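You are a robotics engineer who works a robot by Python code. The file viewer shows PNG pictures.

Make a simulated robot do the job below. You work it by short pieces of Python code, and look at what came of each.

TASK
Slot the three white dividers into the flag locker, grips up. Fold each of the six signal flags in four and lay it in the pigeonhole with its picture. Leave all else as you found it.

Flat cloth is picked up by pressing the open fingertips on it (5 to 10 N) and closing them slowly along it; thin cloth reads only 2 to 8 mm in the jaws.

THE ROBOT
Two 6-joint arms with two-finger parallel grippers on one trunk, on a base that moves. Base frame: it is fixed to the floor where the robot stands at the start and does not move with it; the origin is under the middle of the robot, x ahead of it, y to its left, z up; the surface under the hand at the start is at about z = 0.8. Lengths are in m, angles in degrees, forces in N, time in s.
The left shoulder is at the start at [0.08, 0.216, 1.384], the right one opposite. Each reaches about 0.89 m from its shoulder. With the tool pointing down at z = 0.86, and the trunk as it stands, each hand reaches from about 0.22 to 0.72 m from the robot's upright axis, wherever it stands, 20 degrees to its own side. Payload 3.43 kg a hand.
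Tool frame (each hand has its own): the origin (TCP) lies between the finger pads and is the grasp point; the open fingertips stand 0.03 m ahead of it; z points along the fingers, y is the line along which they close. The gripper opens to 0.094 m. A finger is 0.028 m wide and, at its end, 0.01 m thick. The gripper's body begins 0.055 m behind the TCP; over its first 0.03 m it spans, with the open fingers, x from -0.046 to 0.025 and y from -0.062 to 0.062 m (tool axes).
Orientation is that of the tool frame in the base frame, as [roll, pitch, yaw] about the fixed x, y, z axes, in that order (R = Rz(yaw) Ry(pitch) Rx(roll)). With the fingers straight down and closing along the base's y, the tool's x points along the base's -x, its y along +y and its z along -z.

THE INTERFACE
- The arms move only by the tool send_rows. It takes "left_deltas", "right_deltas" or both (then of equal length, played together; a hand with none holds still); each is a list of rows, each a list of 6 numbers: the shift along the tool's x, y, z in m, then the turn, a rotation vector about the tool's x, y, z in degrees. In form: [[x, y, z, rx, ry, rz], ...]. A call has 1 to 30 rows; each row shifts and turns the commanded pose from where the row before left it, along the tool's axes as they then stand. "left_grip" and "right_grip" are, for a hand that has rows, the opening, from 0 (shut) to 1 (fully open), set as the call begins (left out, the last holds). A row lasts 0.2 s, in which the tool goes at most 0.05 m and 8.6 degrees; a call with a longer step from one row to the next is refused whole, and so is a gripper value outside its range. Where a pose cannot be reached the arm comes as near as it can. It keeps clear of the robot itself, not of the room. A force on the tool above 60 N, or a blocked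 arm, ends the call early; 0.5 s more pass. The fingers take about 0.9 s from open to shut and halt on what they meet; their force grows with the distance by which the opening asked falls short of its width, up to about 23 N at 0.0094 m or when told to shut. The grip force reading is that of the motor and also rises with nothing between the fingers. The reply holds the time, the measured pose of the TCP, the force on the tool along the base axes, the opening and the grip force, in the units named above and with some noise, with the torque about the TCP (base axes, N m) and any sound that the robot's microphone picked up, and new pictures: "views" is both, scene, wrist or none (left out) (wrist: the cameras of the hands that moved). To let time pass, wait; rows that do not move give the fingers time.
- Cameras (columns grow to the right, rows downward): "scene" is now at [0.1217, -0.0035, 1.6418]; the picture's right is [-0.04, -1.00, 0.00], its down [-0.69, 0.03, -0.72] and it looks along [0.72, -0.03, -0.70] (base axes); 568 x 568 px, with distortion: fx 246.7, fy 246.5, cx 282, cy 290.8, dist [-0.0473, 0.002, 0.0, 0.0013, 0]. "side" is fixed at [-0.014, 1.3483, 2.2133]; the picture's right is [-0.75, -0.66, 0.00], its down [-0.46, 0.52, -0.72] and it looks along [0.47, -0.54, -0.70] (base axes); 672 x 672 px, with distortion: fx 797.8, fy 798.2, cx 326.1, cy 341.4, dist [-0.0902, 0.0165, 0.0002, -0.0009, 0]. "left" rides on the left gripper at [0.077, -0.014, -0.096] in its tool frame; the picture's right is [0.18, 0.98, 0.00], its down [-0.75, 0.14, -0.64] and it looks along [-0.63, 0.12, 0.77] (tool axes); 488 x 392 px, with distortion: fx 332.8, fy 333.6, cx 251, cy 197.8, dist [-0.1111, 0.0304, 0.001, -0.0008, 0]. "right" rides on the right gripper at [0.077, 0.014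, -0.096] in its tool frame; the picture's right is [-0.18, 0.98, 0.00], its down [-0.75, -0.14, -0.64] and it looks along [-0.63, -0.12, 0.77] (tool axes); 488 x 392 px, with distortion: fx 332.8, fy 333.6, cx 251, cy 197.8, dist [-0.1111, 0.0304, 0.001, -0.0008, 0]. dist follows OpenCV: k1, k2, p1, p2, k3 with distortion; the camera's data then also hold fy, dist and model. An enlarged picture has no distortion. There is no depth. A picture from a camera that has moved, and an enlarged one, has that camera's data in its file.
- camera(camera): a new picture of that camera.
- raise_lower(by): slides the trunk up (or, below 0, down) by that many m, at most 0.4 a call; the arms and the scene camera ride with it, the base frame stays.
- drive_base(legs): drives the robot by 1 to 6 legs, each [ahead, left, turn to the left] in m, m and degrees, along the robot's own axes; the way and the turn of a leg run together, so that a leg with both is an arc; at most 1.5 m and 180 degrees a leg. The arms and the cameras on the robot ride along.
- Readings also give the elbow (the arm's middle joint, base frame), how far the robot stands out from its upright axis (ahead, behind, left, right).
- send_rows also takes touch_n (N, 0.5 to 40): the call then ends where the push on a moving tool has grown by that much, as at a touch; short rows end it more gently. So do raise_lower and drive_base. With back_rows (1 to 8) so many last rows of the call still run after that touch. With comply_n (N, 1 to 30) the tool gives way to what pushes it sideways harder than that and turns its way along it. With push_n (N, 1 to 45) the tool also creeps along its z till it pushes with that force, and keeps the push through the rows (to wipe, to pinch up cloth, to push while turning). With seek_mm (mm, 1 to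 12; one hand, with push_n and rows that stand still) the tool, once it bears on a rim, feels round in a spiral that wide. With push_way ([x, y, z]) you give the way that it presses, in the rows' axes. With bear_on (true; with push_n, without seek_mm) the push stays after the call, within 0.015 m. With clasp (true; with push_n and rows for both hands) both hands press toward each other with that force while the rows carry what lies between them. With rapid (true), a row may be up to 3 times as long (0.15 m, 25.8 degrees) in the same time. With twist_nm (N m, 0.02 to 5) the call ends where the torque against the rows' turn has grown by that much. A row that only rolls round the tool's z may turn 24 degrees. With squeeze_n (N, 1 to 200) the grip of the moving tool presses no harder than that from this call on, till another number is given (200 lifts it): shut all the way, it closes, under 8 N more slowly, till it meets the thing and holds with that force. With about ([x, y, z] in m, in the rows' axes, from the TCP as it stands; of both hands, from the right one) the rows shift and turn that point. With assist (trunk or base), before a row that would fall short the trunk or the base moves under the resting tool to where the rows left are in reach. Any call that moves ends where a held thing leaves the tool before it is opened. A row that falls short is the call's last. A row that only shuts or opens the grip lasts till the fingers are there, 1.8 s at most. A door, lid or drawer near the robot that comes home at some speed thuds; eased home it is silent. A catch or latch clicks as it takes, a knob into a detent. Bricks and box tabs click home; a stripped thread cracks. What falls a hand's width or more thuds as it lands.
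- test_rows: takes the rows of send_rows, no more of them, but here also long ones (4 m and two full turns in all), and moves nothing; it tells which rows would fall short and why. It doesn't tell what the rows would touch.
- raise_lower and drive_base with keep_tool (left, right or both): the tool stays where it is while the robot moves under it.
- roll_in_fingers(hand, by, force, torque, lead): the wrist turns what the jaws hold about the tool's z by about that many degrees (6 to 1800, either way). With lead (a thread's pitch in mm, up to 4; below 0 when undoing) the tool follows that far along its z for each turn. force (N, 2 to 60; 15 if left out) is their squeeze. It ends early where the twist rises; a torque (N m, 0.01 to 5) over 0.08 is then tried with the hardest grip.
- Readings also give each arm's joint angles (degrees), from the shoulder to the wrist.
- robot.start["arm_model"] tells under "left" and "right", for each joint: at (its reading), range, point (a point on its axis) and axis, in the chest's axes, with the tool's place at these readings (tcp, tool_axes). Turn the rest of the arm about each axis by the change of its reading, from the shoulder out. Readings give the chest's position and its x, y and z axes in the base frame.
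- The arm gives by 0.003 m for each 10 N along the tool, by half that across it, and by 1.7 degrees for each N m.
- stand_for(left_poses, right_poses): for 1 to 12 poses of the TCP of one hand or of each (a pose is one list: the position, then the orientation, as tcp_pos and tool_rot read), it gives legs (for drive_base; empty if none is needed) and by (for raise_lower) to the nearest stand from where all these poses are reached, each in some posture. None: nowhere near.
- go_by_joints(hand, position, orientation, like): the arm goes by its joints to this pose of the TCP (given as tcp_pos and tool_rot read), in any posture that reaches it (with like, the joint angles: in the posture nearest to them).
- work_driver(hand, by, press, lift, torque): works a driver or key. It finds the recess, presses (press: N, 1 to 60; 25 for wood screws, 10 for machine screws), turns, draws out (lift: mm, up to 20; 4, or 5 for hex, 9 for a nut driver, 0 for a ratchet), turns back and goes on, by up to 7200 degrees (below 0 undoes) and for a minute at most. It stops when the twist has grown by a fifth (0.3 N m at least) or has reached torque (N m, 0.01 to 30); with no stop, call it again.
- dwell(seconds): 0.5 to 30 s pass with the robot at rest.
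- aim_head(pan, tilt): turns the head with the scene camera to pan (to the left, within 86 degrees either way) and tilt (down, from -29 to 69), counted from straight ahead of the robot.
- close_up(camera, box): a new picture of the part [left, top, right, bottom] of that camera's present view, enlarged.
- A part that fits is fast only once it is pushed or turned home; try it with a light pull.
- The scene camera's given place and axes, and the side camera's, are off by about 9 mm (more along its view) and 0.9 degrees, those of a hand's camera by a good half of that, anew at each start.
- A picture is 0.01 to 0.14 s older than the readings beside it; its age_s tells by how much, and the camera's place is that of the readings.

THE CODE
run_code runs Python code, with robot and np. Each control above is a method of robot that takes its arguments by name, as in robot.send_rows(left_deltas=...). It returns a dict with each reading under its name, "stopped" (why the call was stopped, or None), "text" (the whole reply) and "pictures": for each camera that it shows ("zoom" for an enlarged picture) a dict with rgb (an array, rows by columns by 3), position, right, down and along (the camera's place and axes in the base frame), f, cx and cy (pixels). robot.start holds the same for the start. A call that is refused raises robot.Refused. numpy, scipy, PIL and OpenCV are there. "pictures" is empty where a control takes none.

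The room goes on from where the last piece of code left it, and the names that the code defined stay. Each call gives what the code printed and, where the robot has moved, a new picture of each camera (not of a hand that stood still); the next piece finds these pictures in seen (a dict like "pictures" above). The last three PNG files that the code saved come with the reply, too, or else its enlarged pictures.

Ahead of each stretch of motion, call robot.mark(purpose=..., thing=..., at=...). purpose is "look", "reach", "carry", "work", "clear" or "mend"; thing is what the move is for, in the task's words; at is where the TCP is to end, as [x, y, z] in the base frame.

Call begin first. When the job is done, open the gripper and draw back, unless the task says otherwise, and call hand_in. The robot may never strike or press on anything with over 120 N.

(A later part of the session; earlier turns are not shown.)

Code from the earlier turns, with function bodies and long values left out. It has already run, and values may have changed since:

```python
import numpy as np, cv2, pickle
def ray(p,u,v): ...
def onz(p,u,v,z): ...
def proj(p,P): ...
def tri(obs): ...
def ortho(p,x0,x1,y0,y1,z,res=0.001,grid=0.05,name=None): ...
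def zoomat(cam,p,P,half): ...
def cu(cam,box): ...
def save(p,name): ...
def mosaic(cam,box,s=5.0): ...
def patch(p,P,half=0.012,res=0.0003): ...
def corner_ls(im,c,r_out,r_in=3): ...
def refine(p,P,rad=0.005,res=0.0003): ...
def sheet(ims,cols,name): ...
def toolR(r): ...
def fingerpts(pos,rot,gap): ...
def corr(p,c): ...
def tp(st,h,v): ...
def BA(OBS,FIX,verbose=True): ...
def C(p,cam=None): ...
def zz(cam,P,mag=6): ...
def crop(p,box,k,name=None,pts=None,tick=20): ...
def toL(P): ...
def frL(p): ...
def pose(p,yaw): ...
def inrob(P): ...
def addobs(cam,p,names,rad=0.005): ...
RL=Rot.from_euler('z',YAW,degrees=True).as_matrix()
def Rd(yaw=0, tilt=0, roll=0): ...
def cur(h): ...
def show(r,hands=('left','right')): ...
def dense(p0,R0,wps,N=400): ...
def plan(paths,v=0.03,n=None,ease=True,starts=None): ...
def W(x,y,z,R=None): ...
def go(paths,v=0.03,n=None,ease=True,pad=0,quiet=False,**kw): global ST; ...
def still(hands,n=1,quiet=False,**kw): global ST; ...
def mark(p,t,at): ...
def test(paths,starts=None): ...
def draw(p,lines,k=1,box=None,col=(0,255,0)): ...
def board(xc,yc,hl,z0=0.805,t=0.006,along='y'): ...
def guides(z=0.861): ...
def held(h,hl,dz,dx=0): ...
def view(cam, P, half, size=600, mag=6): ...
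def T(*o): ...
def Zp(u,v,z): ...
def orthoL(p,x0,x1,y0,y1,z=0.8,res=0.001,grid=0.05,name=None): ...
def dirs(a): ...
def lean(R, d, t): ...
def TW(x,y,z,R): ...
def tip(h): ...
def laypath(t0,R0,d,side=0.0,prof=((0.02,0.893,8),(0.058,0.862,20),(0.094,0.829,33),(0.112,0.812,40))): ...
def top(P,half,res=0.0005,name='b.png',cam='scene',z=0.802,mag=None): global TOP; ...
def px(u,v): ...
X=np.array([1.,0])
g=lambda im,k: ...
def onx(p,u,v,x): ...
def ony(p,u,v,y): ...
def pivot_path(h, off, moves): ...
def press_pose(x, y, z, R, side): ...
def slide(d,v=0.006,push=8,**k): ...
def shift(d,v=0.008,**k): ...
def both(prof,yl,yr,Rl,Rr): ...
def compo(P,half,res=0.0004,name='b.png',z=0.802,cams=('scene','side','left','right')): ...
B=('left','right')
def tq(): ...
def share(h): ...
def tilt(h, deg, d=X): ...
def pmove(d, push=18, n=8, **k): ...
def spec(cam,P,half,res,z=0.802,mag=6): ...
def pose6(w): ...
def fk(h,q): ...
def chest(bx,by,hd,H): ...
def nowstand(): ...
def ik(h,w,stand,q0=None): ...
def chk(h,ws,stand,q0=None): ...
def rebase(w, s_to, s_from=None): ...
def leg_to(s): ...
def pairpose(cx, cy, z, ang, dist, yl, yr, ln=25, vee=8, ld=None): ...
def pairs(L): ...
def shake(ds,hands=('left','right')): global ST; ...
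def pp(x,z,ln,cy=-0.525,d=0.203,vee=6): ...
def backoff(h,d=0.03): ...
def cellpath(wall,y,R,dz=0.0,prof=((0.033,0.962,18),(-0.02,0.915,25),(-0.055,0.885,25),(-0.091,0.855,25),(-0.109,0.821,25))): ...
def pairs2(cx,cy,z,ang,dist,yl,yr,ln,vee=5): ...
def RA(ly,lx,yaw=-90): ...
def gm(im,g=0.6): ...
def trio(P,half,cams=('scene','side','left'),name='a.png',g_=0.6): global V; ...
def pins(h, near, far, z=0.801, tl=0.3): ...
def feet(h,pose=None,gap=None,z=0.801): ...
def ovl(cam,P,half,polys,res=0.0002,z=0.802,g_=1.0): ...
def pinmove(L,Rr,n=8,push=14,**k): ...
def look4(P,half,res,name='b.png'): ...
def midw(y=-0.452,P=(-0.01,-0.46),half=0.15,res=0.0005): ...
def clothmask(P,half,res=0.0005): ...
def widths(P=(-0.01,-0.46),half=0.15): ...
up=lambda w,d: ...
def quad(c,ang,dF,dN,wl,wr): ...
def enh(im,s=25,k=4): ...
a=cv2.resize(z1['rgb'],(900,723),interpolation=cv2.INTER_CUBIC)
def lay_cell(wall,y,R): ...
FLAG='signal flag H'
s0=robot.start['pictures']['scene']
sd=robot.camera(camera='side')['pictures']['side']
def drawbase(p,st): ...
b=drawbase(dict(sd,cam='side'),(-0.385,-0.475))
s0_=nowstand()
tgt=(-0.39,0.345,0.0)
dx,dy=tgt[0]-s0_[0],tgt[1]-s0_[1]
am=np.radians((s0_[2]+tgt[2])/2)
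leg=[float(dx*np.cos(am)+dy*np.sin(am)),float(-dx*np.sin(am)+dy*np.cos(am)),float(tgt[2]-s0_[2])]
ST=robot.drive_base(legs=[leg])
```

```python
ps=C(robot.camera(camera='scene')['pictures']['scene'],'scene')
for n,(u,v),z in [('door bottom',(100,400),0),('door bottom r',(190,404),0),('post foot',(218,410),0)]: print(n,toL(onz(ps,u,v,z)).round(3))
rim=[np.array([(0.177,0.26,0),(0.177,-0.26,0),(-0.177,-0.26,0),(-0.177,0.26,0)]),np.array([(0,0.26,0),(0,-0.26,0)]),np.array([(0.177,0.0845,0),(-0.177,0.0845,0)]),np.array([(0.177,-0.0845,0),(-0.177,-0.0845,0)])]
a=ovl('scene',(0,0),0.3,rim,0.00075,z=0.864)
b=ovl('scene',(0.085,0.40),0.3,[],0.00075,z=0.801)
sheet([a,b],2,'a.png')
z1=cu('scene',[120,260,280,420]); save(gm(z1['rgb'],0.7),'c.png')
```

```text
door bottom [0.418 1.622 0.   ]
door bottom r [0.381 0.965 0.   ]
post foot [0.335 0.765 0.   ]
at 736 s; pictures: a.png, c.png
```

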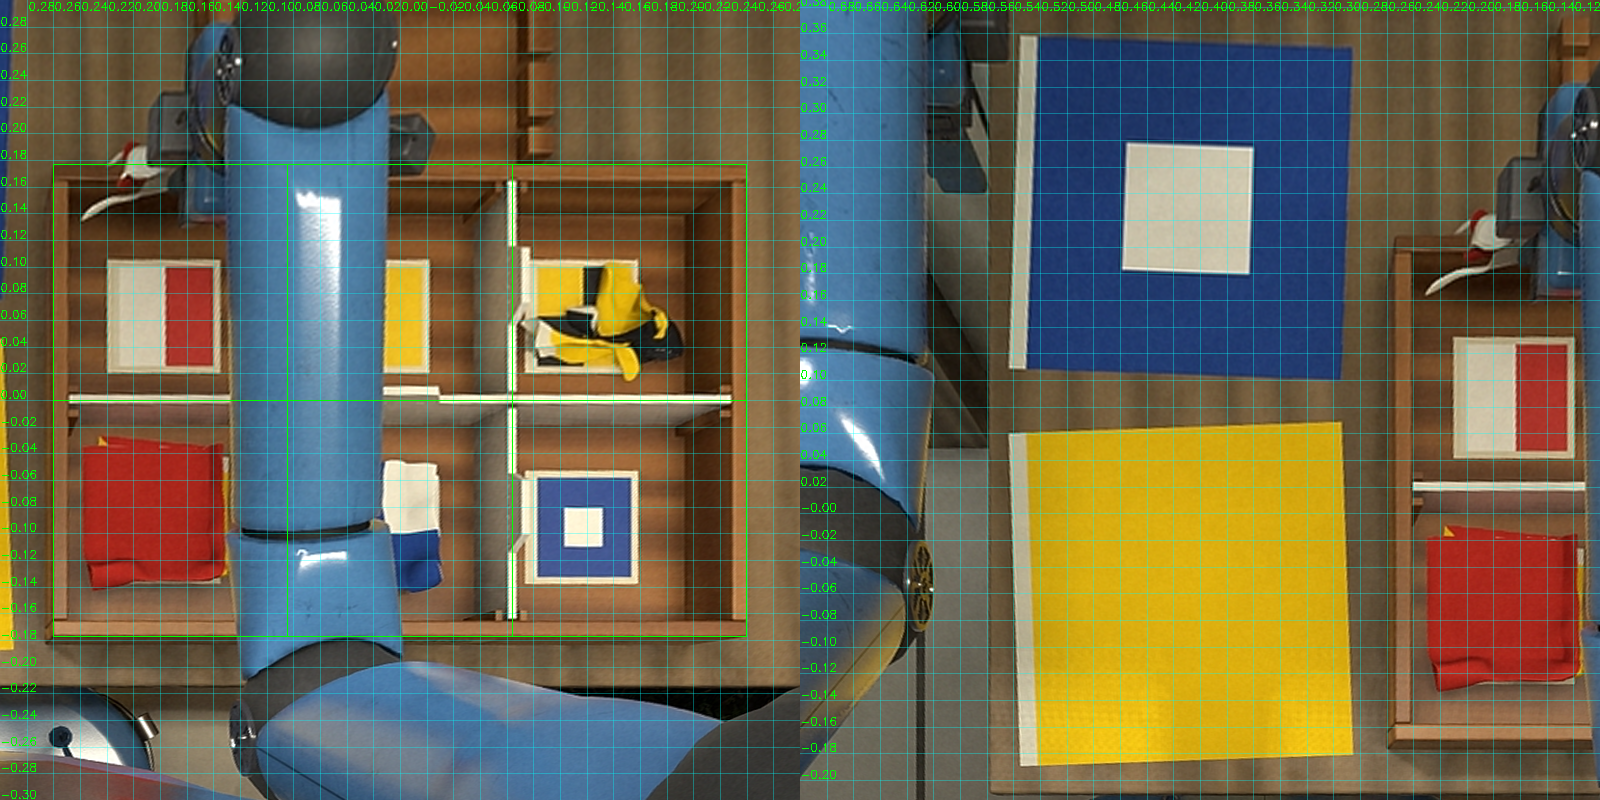

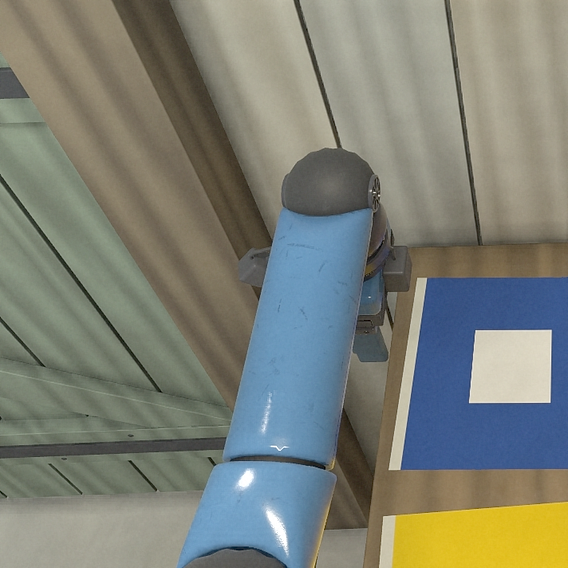

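```python
Rc=Rd(90)
lay=[TW(0.118,0.164,0.90,lean(Rc,X,16)),TW(0.112,0.162,0.852,lean(Rc,X,20)),TW(0.092,0.162,0.831,lean(Rc,X,25)),TW(0.066,0.162,0.822,lean(Rc,X,27))]
r=test({'right':lay})
if r['text'].startswith('every'):
    mark('carry',FLAG,toL(lay[-1][0]))
    go({'right':lay},v=0.018)
    z1=cu('right',[100,0,400,241]); 
    mark('clear',FLAG,[0.04,0.162,0.91])
    still(('right',),2,right_grip=0.15,quiet=True)
    b=backoff('right',0.034)
    go({'right':[b,(b[0]+RL@np.array([0.012,0,0.03]),lean(Rc,X,15))]},v=0.018)
    z2=view('scene',frL([0.085,0.1675,0.815]),0.10,600); pr=C(robot.camera(camera='right')['pictures']['right'],'right')
    sheet([gm(cv2.resize(z1['rgb'],(747,600)),0.7),gm(cv2.resize(pr['rgb'],(747,600)),0.7)],2,'a.png')
```

```text
every row is in reach
t=742.2 stop=None H=1.485 base=[0.4181, 0.9929, -3.0]
 right L=[0.0524 0.163  0.8489] rot=[-152.9, 0.0, -93.0] F=[3.9, 1.4, 0.4] gap=0.0028 gf=23.4 J=[-5.6, -11.5, 0.0, 91.7, -3.2, -53.2, -83.1]
right joints allow a turn about the tool's z of: [250.0, -90.0]
t=745.1 stop=None H=1.485 base=[0.4181, 0.9929, -3.0]
 right L=[0.0482 0.1628 0.9093] rot=[-165.0, 0.1, -93.0] F=[-0.6, 1.2, -1.0] gap=0.0136 gf=0.0 J=[-4.9, -7.9, 0.0, 102.2, -1.2, -79.3, -85.0]
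right joints allow a turn about the tool's z of: [250.0, -80.0]
at 745 s; pictures: scene, right, side, a.png
```

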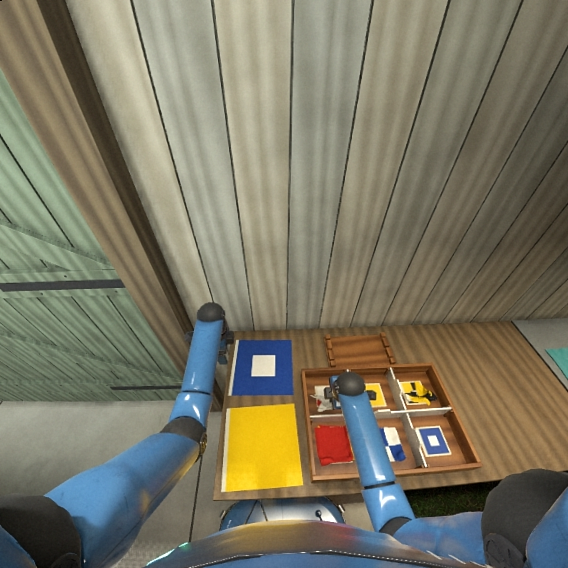

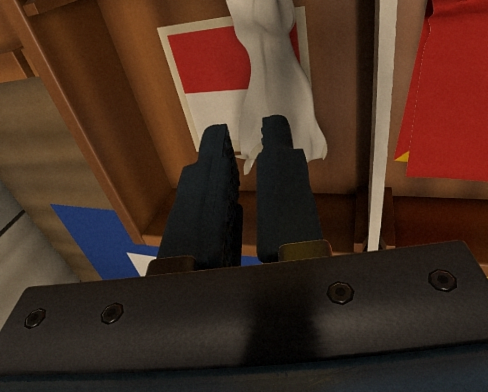

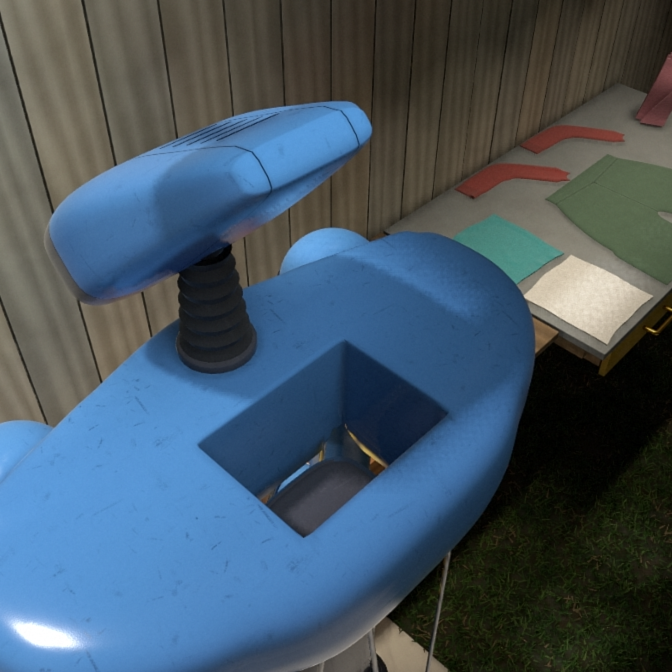

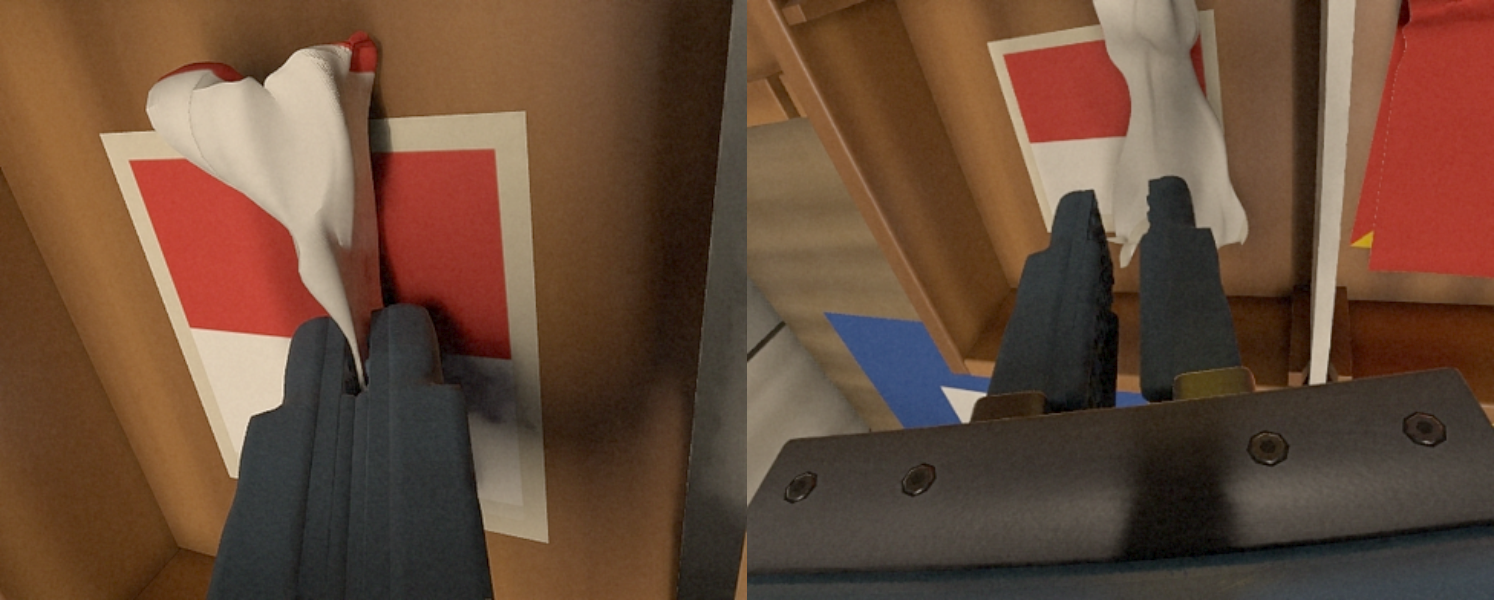

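```python
FLAG='signal flag P'
def midpose(c,yaw,z,off=0.10):
    a=np.radians(yaw); u=np.array([-np.sin(a),np.cos(a)]); c=np.array(c)
    return {'left':TW(*(c+u*off),z,lean(Rd(-90+yaw),-X,0.3)),'right':TW(*(c-u*off),z,lean(Rd(90+yaw),-X,0.3))}
PC=(0.229,0.414); m=midpose(PC,-2,0.935)
wr=[TW(0.11,0.22,0.925,lean(Rd(89),X,8)),m['right']]; wl=[TW(0.215,0.525,0.948,lean(Rd(-91),X,2)),m['left']]
r=test({'left':wl,'right':wr})
if r['text'].startswith('every'):
    mark('reach',FLAG,toL(m['right'][0])-[0,0,0.1])
    go({'left':wl,'right':wr},v=0.03,left_grip=0.76,right_grip=0.76)
    ST=robot.raise_lower(by=-0.10); show(ST)
    pol=feet('left')+feet('right')
    sheet([ovl(c,(0.229,0.414),0.15,pol,0.0005,g_=(0.7 if c=='right' else 1.0)) for c in('scene','left','right')],3,'b.png')
```

```text
every row is in reach
t=747.6 stop=None H=1.485 base=[0.4181, 0.9929, -3.0]
 left L=[0.2326 0.5137 0.9645] rot=[-179.8, -0.1, 85.0] F=[-1.0, 0.7, -1.4] gap=0.0718 gf=0.1 J=[-5.7, 33.0, 0.0, 57.9, -0.1, -91.2, -86.2]
 right L=[0.2264 0.3137 0.9644] rot=[179.8, -0.1, -95.2] F=[1.5, -0.5, -0.1] gap=0.0710 gf=0.0 J=[-18.3, 37.5, 0.0, 50.1, 0.0, -87.8, -69.6]
left joints allow a turn about the tool's z of: [80.0, -250.0]
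right joints allow a turn about the tool's z of: [240.0, -100.0]
t=749.4 stop=None H=1.385 base=[0.4182, 0.9929, -3.0]
 left L=[0.2327 0.5139 0.8657] rot=[-179.8, -0.1, 85.1] F=[-0.4, 1.2, -2.7] gap=0.0718 gf=0.0 J=[-5.7, 33.0, 0.0, 58.1, -0.1, -91.3, -86.2]
 right L=[0.2266 0.3138 0.8653] rot=[179.9, 0.0, -95.2] F=[0.7, 0.4, 0.4] gap=0.0710 gf=0.1 J=[-18.3, 37.5, 0.0, 50.2, 0.0, -87.8, -69.6]
at 749 s; pictures: scene, right, left, side, b.png
```

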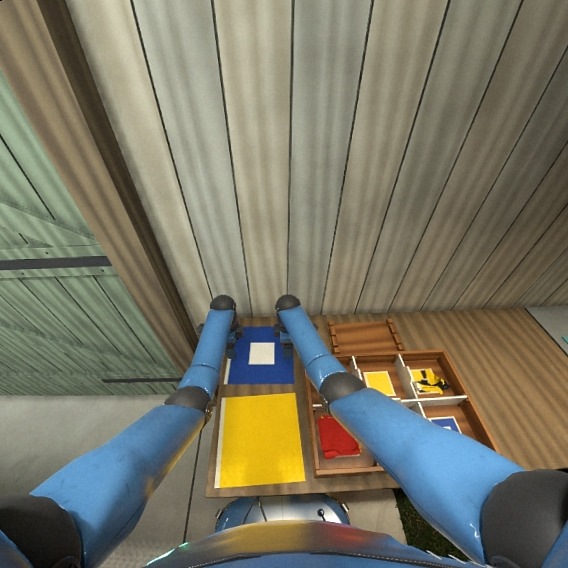

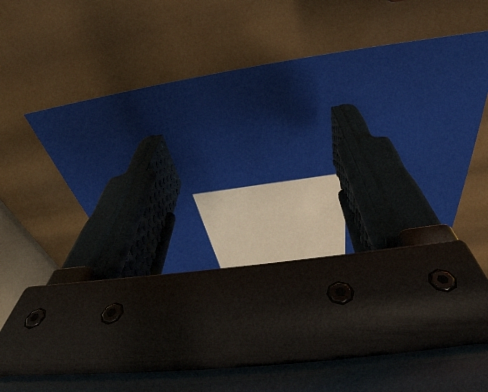

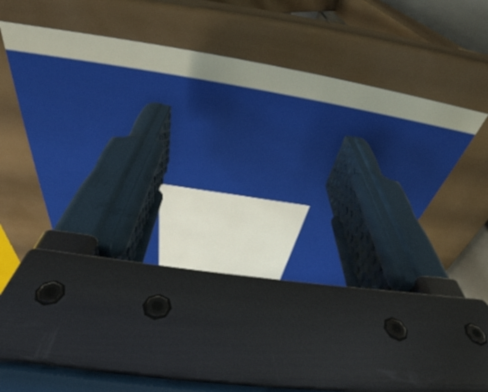

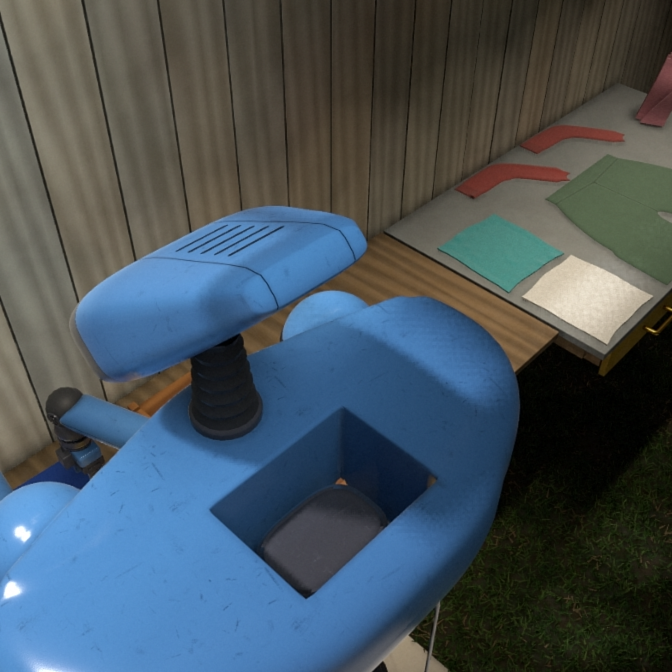

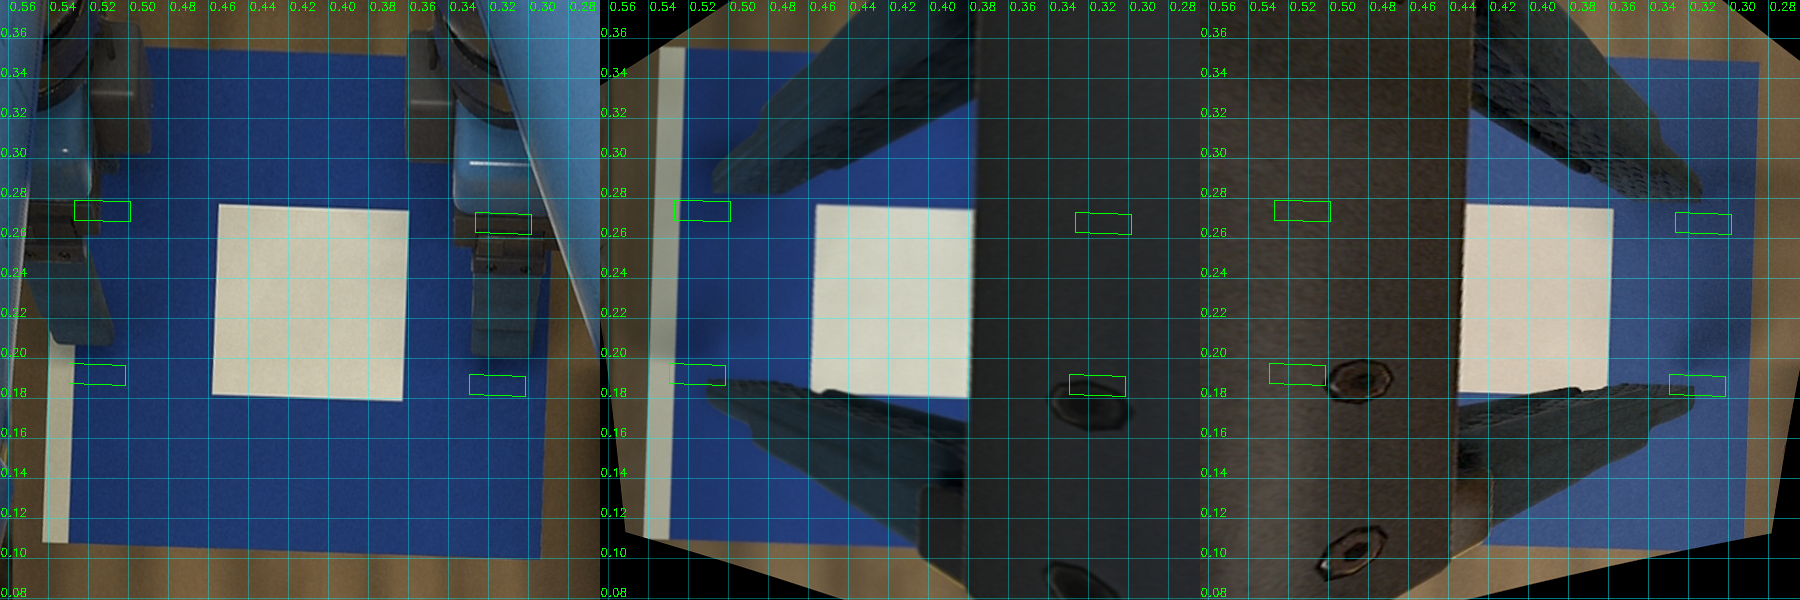

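```python
m=midpose(PC,-2,0.804)
mark('reach',FLAG,toL(m['right'][0]))
go({h:[m[h]] for h in B},v=0.012,left_grip=0.72,right_grip=0.72,quiet=True)
still(B,4,push_n=7); share('left'); share('right')
p0={h:C(robot.camera(camera=h)['pictures'][h],h) for h in B}
mark('work',FLAG,toL(m['right'][0]))
still(B,3,push_n=7,left_grip=0.58,right_grip=0.58,squeeze_n=7.5)
p1={h:C(robot.camera(camera=h)['pictures'][h],h) for h in B}
sheet([gm(p[h]['rgb'],0.6) for p in(p0,p1) for h in B],2,'a.png')
save(gm(view('scene',frL([0.229,0.414,0.805]),0.15,700)['rgb'],0.7),'c.png')
```

```text
t=751.4 stop=None H=1.385 base=[0.4181, 0.9929, -3.0]
 left L=[0.2328 0.5139 0.8309] rot=[-179.9, -0.1, 84.6] F=[-1.6, 1.0, 7.7] gap=0.0676 gf=0.1 J=[-5.7, 34.8, 0.0, 48.5, -0.1, -83.5, -86.7]
 right L=[0.2255 0.314  0.8309] rot=[179.9, 0.0, -95.2] F=[-0.2, 0.4, 8.2] gap=0.0680 gf=0.1 J=[-18.3, 40.2, 0.0, 38.8, 0.0, -79.1, -69.5]
left_mean force: [-1.24, 0.79, 4.21]
right_mean force: [0.93, 0.78, 4.05]
left joints allow a turn about the tool's z of: [80.0, -250.0]
right joints allow a turn about the tool's z of: [240.0, -100.0]
left F [-1.6  1.   7.7] M [-0.02 -0.27 -0.03] centre of load x 0.0413 y -0.0065  half span 0.0388
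right F [-0.2  0.4  8.2] M [-0.27  0.11 -0.09] centre of load x -0.0127 y -0.0344  half span 0.0390
t=753.5 stop=None H=1.385 base=[0.4181, 0.9929, -3.0]
 left L=[0.2334 0.5135 0.8309] rot=[-179.9, -0.1, 84.6] F=[-1.1, 0.9, 6.5] gap=0.0540 gf=0.5 J=[-5.7, 34.9, 0.0, 48.3, -0.1, -83.4, -86.7]
 right L=[0.2261 0.3141 0.8309] rot=[179.9, 0.1, -95.3] F=[1.2, 1.2, 8.8] gap=0.0536 gf=0.3 J=[-18.2, 40.2, 0.0, 38.7, 0.2, -79.1, -69.5]
left_mean force: [-1.73, 0.66, 6.76]
right_mean force: [1.44, 2.05, 6.88]
left joints allow a turn about the tool's z of: [80.0, -250.0]
right joints allow a turn about the tool's z of: [240.0, -100.0]
at 754 s; pictures: scene, right, left, side, a.png, c.png
```

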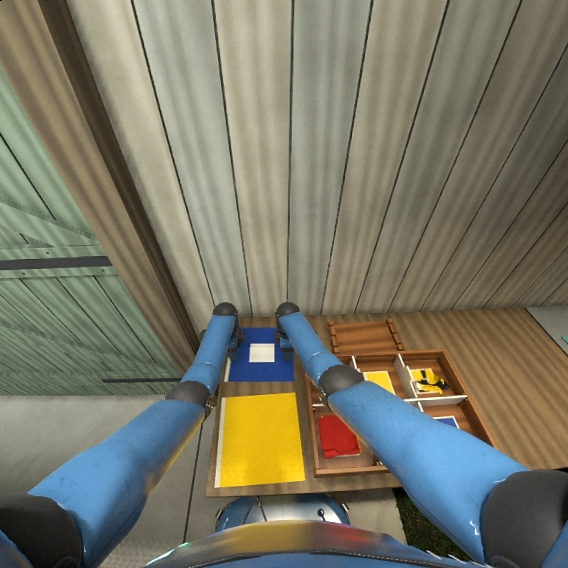

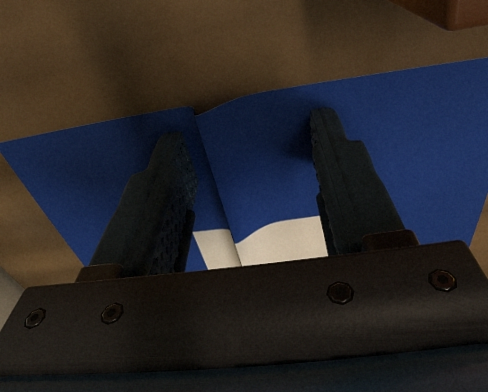

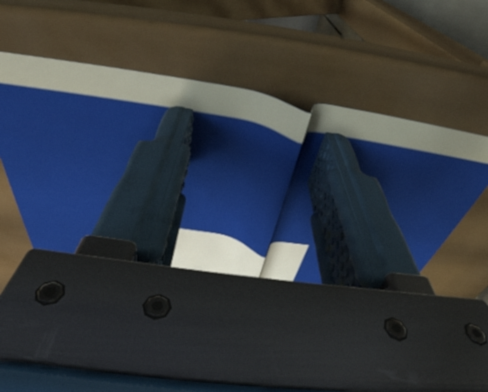

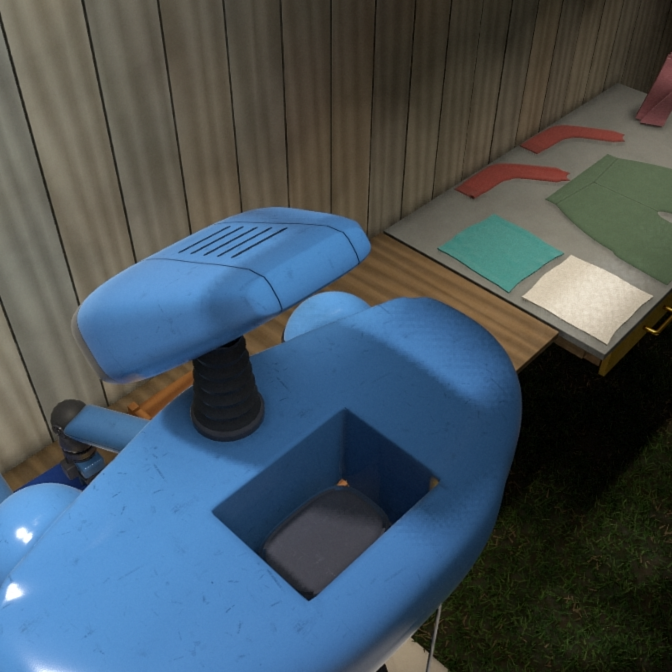

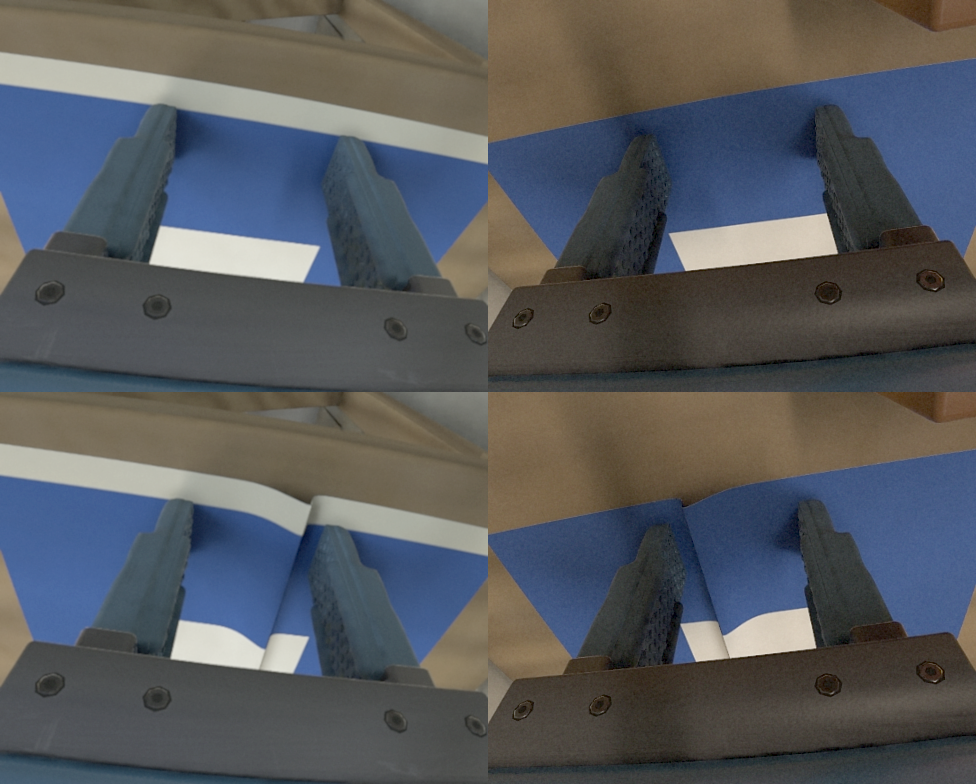

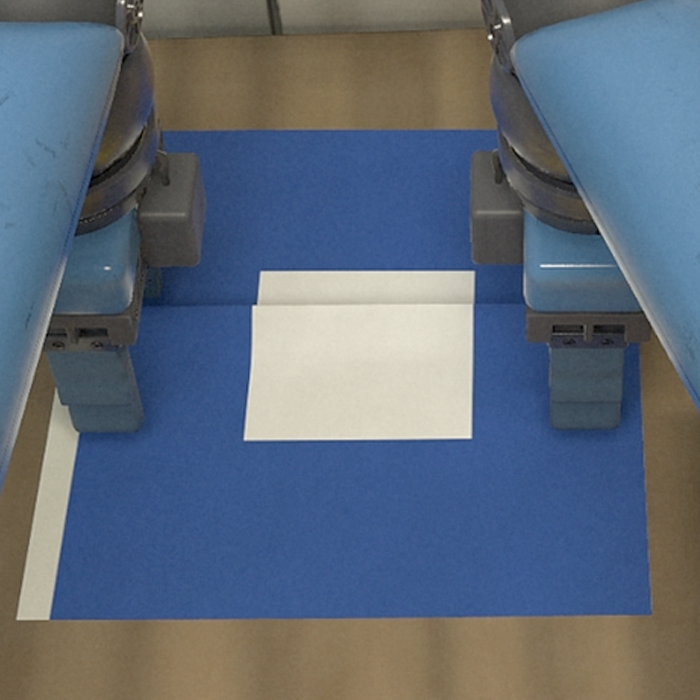

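```python
still(B,4,push_n=7,left_grip=0.28,right_grip=0.28,squeeze_n=7.5)
p1={h:C(robot.camera(camera=h)['pictures'][h],h) for h in B}
sheet([gm(cv2.resize(cu(h,[120,40,380,249])['rgb'],(732,588)),0.6) for h in B],2,'a.png')
```

```text
t=756.7 stop=None H=1.385 base=[0.4181, 0.9929, -3.0]
 left L=[0.2339 0.5132 0.8309] rot=[-179.8, 0.0, 84.6] F=[-1.8, -1.1, 7.6] gap=0.0252 gf=0.4 J=[-5.7, 35.0, 0.0, 48.3, 0.1, -83.5, -86.7]
 right L=[0.2262 0.3139 0.8309] rot=[179.7, 0.0, -95.2] F=[1.8, 2.2, 5.9] gap=0.0264 gf=0.1 J=[-18.2, 40.3, 0.0, 38.6, 0.1, -79.2, -69.6]
left_mean force: [-1.39, -0.74, 7.39]
right_mean force: [1.58, 1.56, 7.05]
left joints allow a turn about the tool's z of: [80.0, -250.0]
right joints allow a turn about the tool's z of: [240.0, -100.0]
at 757 s; pictures: scene, right, left, side, a.png
```

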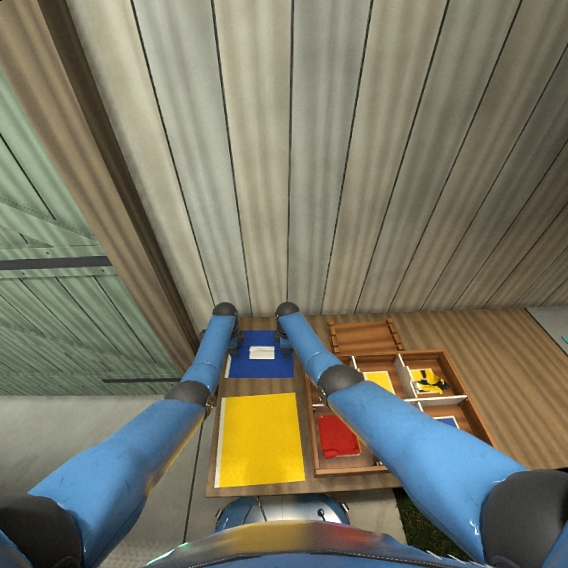

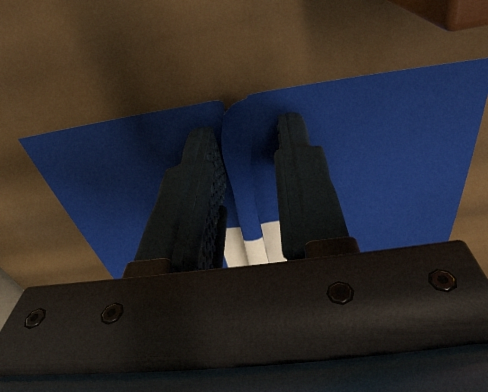

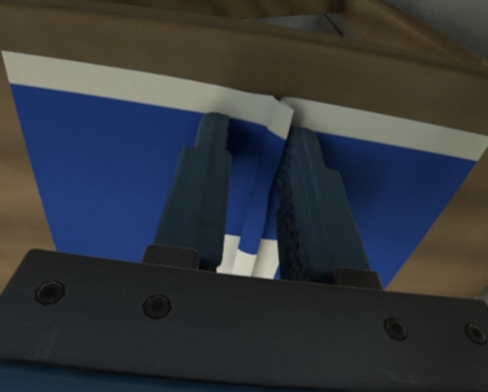

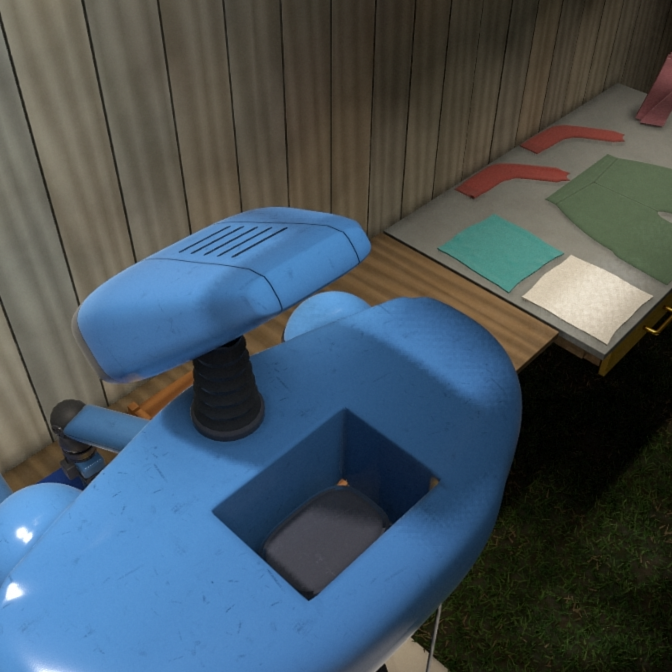

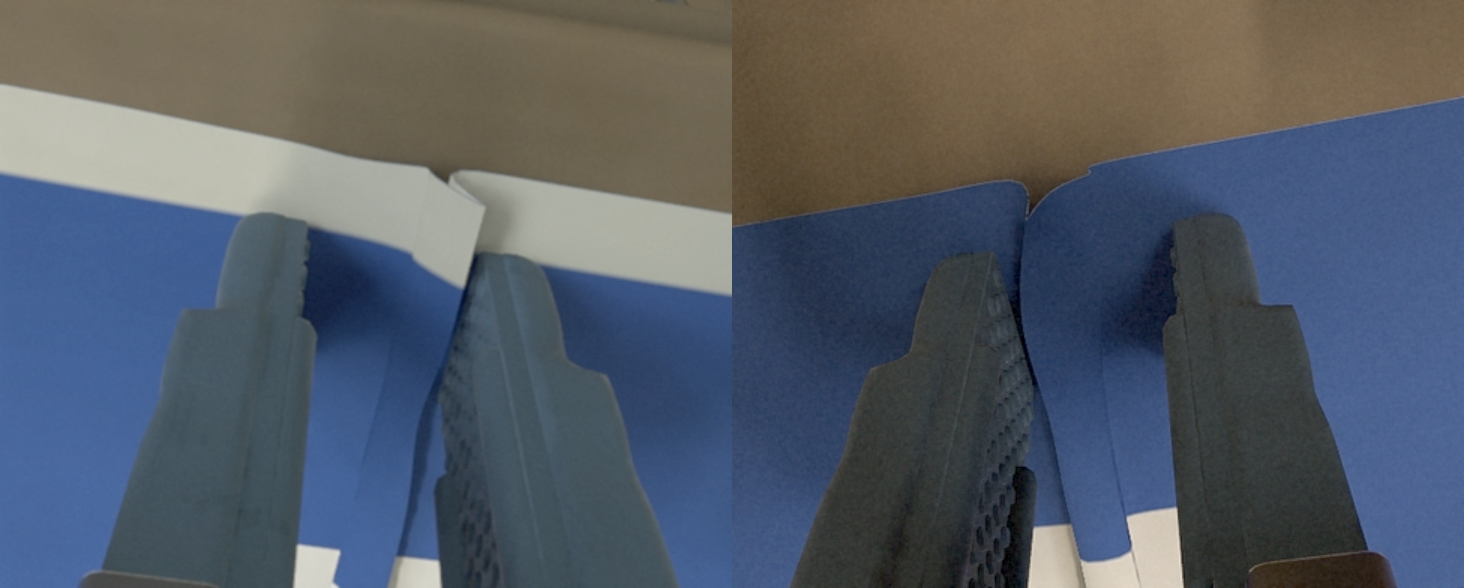

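```python
still(B,4,push_n=7,left_grip=0,right_grip=0,squeeze_n=7.5)
def lifted(dx,z,ln=0):
    out={}
    for h in B:
        p,R=cur(h); t=tip(h); out[h]=TW(t[0]+dx,t[1],z,lean(R,X,ln))
    return out
a=lifted(0,0.85); b=lifted(0.004,0.905,3)
r=test({h:[a[h],b[h]] for h in B})
mark('work',FLAG,toL(b['right'][0]))
go({h:[a[h],b[h]] for h in B},v=0.016,squeeze_n=20)
save(gm(view('scene',frL([0.229,0.414,0.85]),0.15,700)['rgb'],0.7),'c.png')
```

```text
t=759.5 stop=None H=1.385 base=[0.4182, 0.9929, -3.0]
 left L=[0.233  0.5132 0.8309] rot=[-179.9, 0.0, 84.6] F=[0.0, 0.7, 7.0] gap=0.0020 gf=7.1 J=[-5.7, 34.7, 0.0, 48.8, 0.0, -83.6, -86.7]
 right L=[0.2256 0.314  0.8309] rot=[179.9, 0.1, -95.2] F=[3.0, 0.3, 6.1] gap=0.0020 gf=7.1 J=[-18.3, 39.8, 0.0, 39.6, 0.1, -79.4, -69.5]
left_mean force: [0.12, 0.43, 6.61]
right_mean force: [2.59, 0.44, 6.96]
left joints allow a turn about the tool's z of: [80.0, -250.0]
right joints allow a turn about the tool's z of: [240.0, -100.0]
every row is in reach
t=761.6 stop=None H=1.385 base=[0.4181, 0.9929, -3.0]
 left L=[0.2358 0.5134 0.9309] rot=[177.7, 0.1, 84.5] F=[-0.1, 1.3, -2.2] gap=0.0018 gf=23.4 J=[-5.7, 32.0, 0.0, 71.6, -0.1, -101.2, -86.8]
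 right L=[0.2286 0.3138 0.9309] rot=[-177.7, 0.1, -95.2] F=[1.4, 0.0, -0.8] gap=0.0018 gf=22.8 J=[-18.5, 35.5, 0.0, 65.6, -0.8, -98.8, -69.4]
left joints allow a turn about the tool's z of: [80.0, -250.0]
right joints allow a turn about the tool's z of: [240.0, -100.0]
at 762 s; pictures: scene, right, left, side, c.png
```

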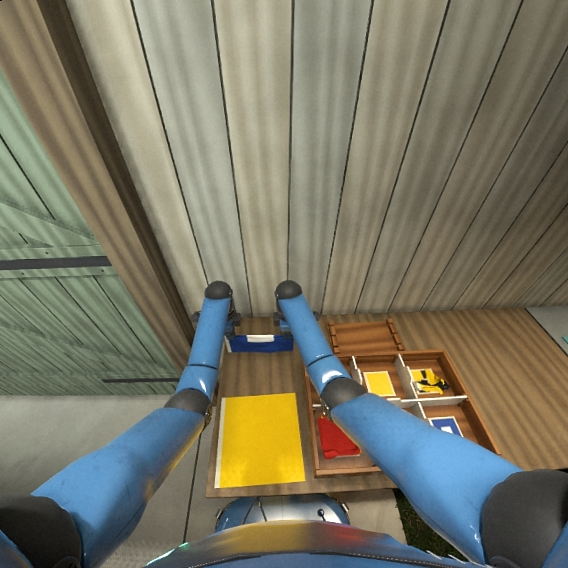

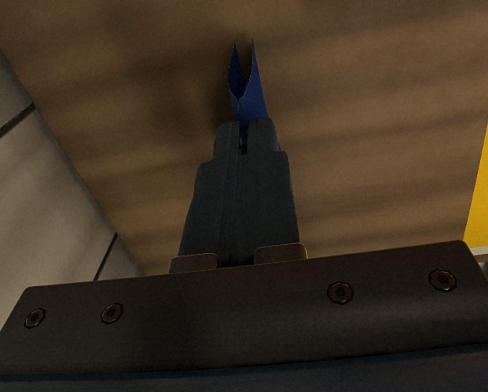

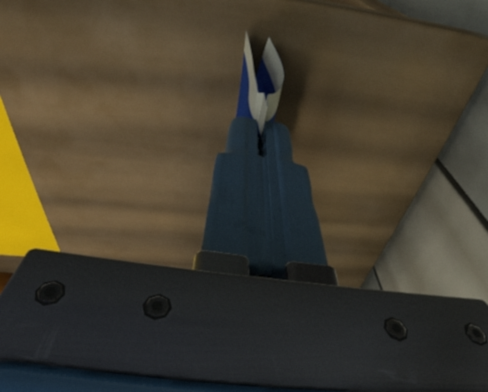

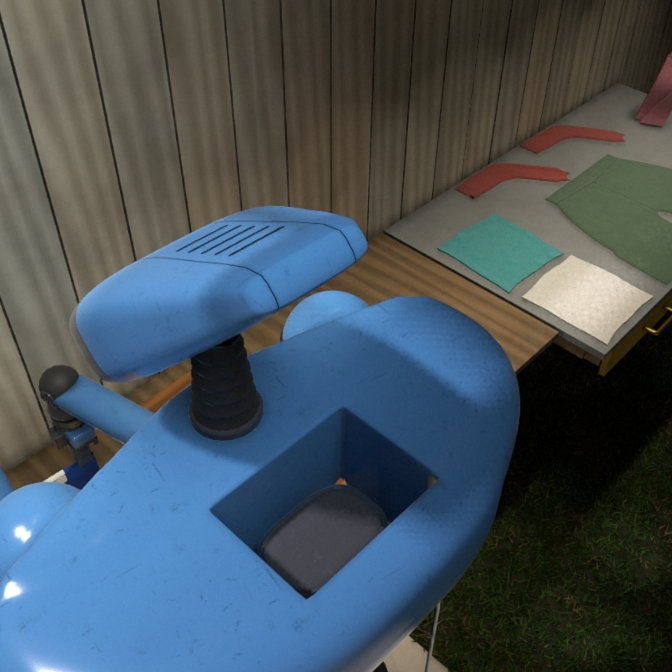

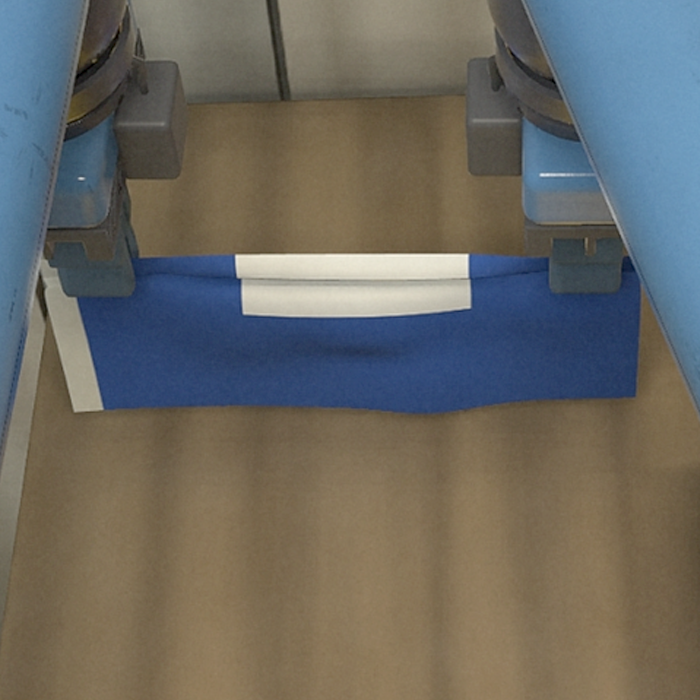

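```python
yaw=-2; d=-np.array([np.cos(np.radians(yaw)),np.sin(np.radians(yaw))])
R0={'left':Rd(-90+yaw),'right':Rd(90+yaw)}
lp={h:laypath(tip(h),R0[h],d,prof=((0.012,0.888,9),(0.05,0.858,20),(0.088,0.828,33),(0.108,0.812,40))) for h in B}
bk={h:(lp[h][-1][0]-0.032*lp[h][-1][1][:,2],lp[h][-1][1]) for h in B}
r=test({h:lp[h]+[bk[h]] for h in B})
if r['text'].startswith('every'):
    mark('work',FLAG,toL(lp['right'][-1][0]))
    go(lp,v=0.017)
    mark('clear',FLAG,toL(bk['right'][0]))
    still(B,2,left_grip=0.14,right_grip=0.14,quiet=True)
    wl=[backoff('left',0.032),TW(0.085,0.535,0.87,lean(Rd(-90),X,25)),TW(0.0,0.56,0.885,lean(Rd(-88),X,12))]
    wr=[backoff('right',0.032),TW(0.11,0.335,0.875,lean(Rd(75),X,22)),TW(0.176,0.40,0.855,lean(Rd(12),X,3))]
    r=test({'left':wl,'right':wr})
    if r['text'].startswith('every'):
        mark('reach',FLAG,toL(wr[-1][0]))
        go({'left':wl[:1],'right':wr[:1]},v=0.016,quiet=True)
        go({'left':wl[1:],'right':wr[1:]},v=0.03,right_grip=0.75,left_grip=0.72)
    sheet([ovl(c,(0.18,0.414),0.15,feet('right'),0.0005,g_=(0.7 if c=='right' else 1.0)) for c in('scene','right')],2,'b.png')
```

```text
every row is in reach
t=768.6 stop=None H=1.385 base=[0.4181, 0.9929, -3.0]
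 left L=[0.1097 0.5179 0.8346] rot=[139.5, -0.1, 85.1] F=[2.0, 2.0, -2.0] gap=0.0018 gf=23.1 J=[-9.0, -10.1, 0.0, 101.1, -6.1, -50.9, -80.8]
 right L=[0.1028 0.3178 0.835 ] rot=[-139.8, -0.2, -95.0] F=[3.2, 0.8, -1.9] gap=0.0018 gf=22.4 J=[-33.6, -2.9, 0.0, 94.2, -26.0, -59.6, -47.6]
left joints allow a turn about the tool's z of: [90.0, -250.0]
right joints allow a turn about the tool's z of: [220.0, -120.0]
every row is in reach
t=774.9 stop=None H=1.385 base=[0.4181, 0.9929, -3.0]
 left L=[-0.0064  0.5601  0.9152] rot=[168.0, 0.4, 88.7] F=[2.6, 0.8, -0.2] gap=0.0676 gf=0.0 J=[-1.6, -12.9, 0.0, 126.3, -0.3, -101.4, -86.8]
 right L=[0.1747 0.3996 0.8842] rot=[-179.2, 2.8, -171.4] F=[1.9, 0.5, 1.1] gap=0.0702 gf=0.0 J=[-29.1, 32.0, 0.0, 63.2, -1.6, -92.7, 17.4]
left joints allow a turn about the tool's z of: [80.0, -250.0]
right joints allow a turn about the tool's z of: [150.0, -190.0]
at 775 s; pictures: scene, right, left, side, b.png
```

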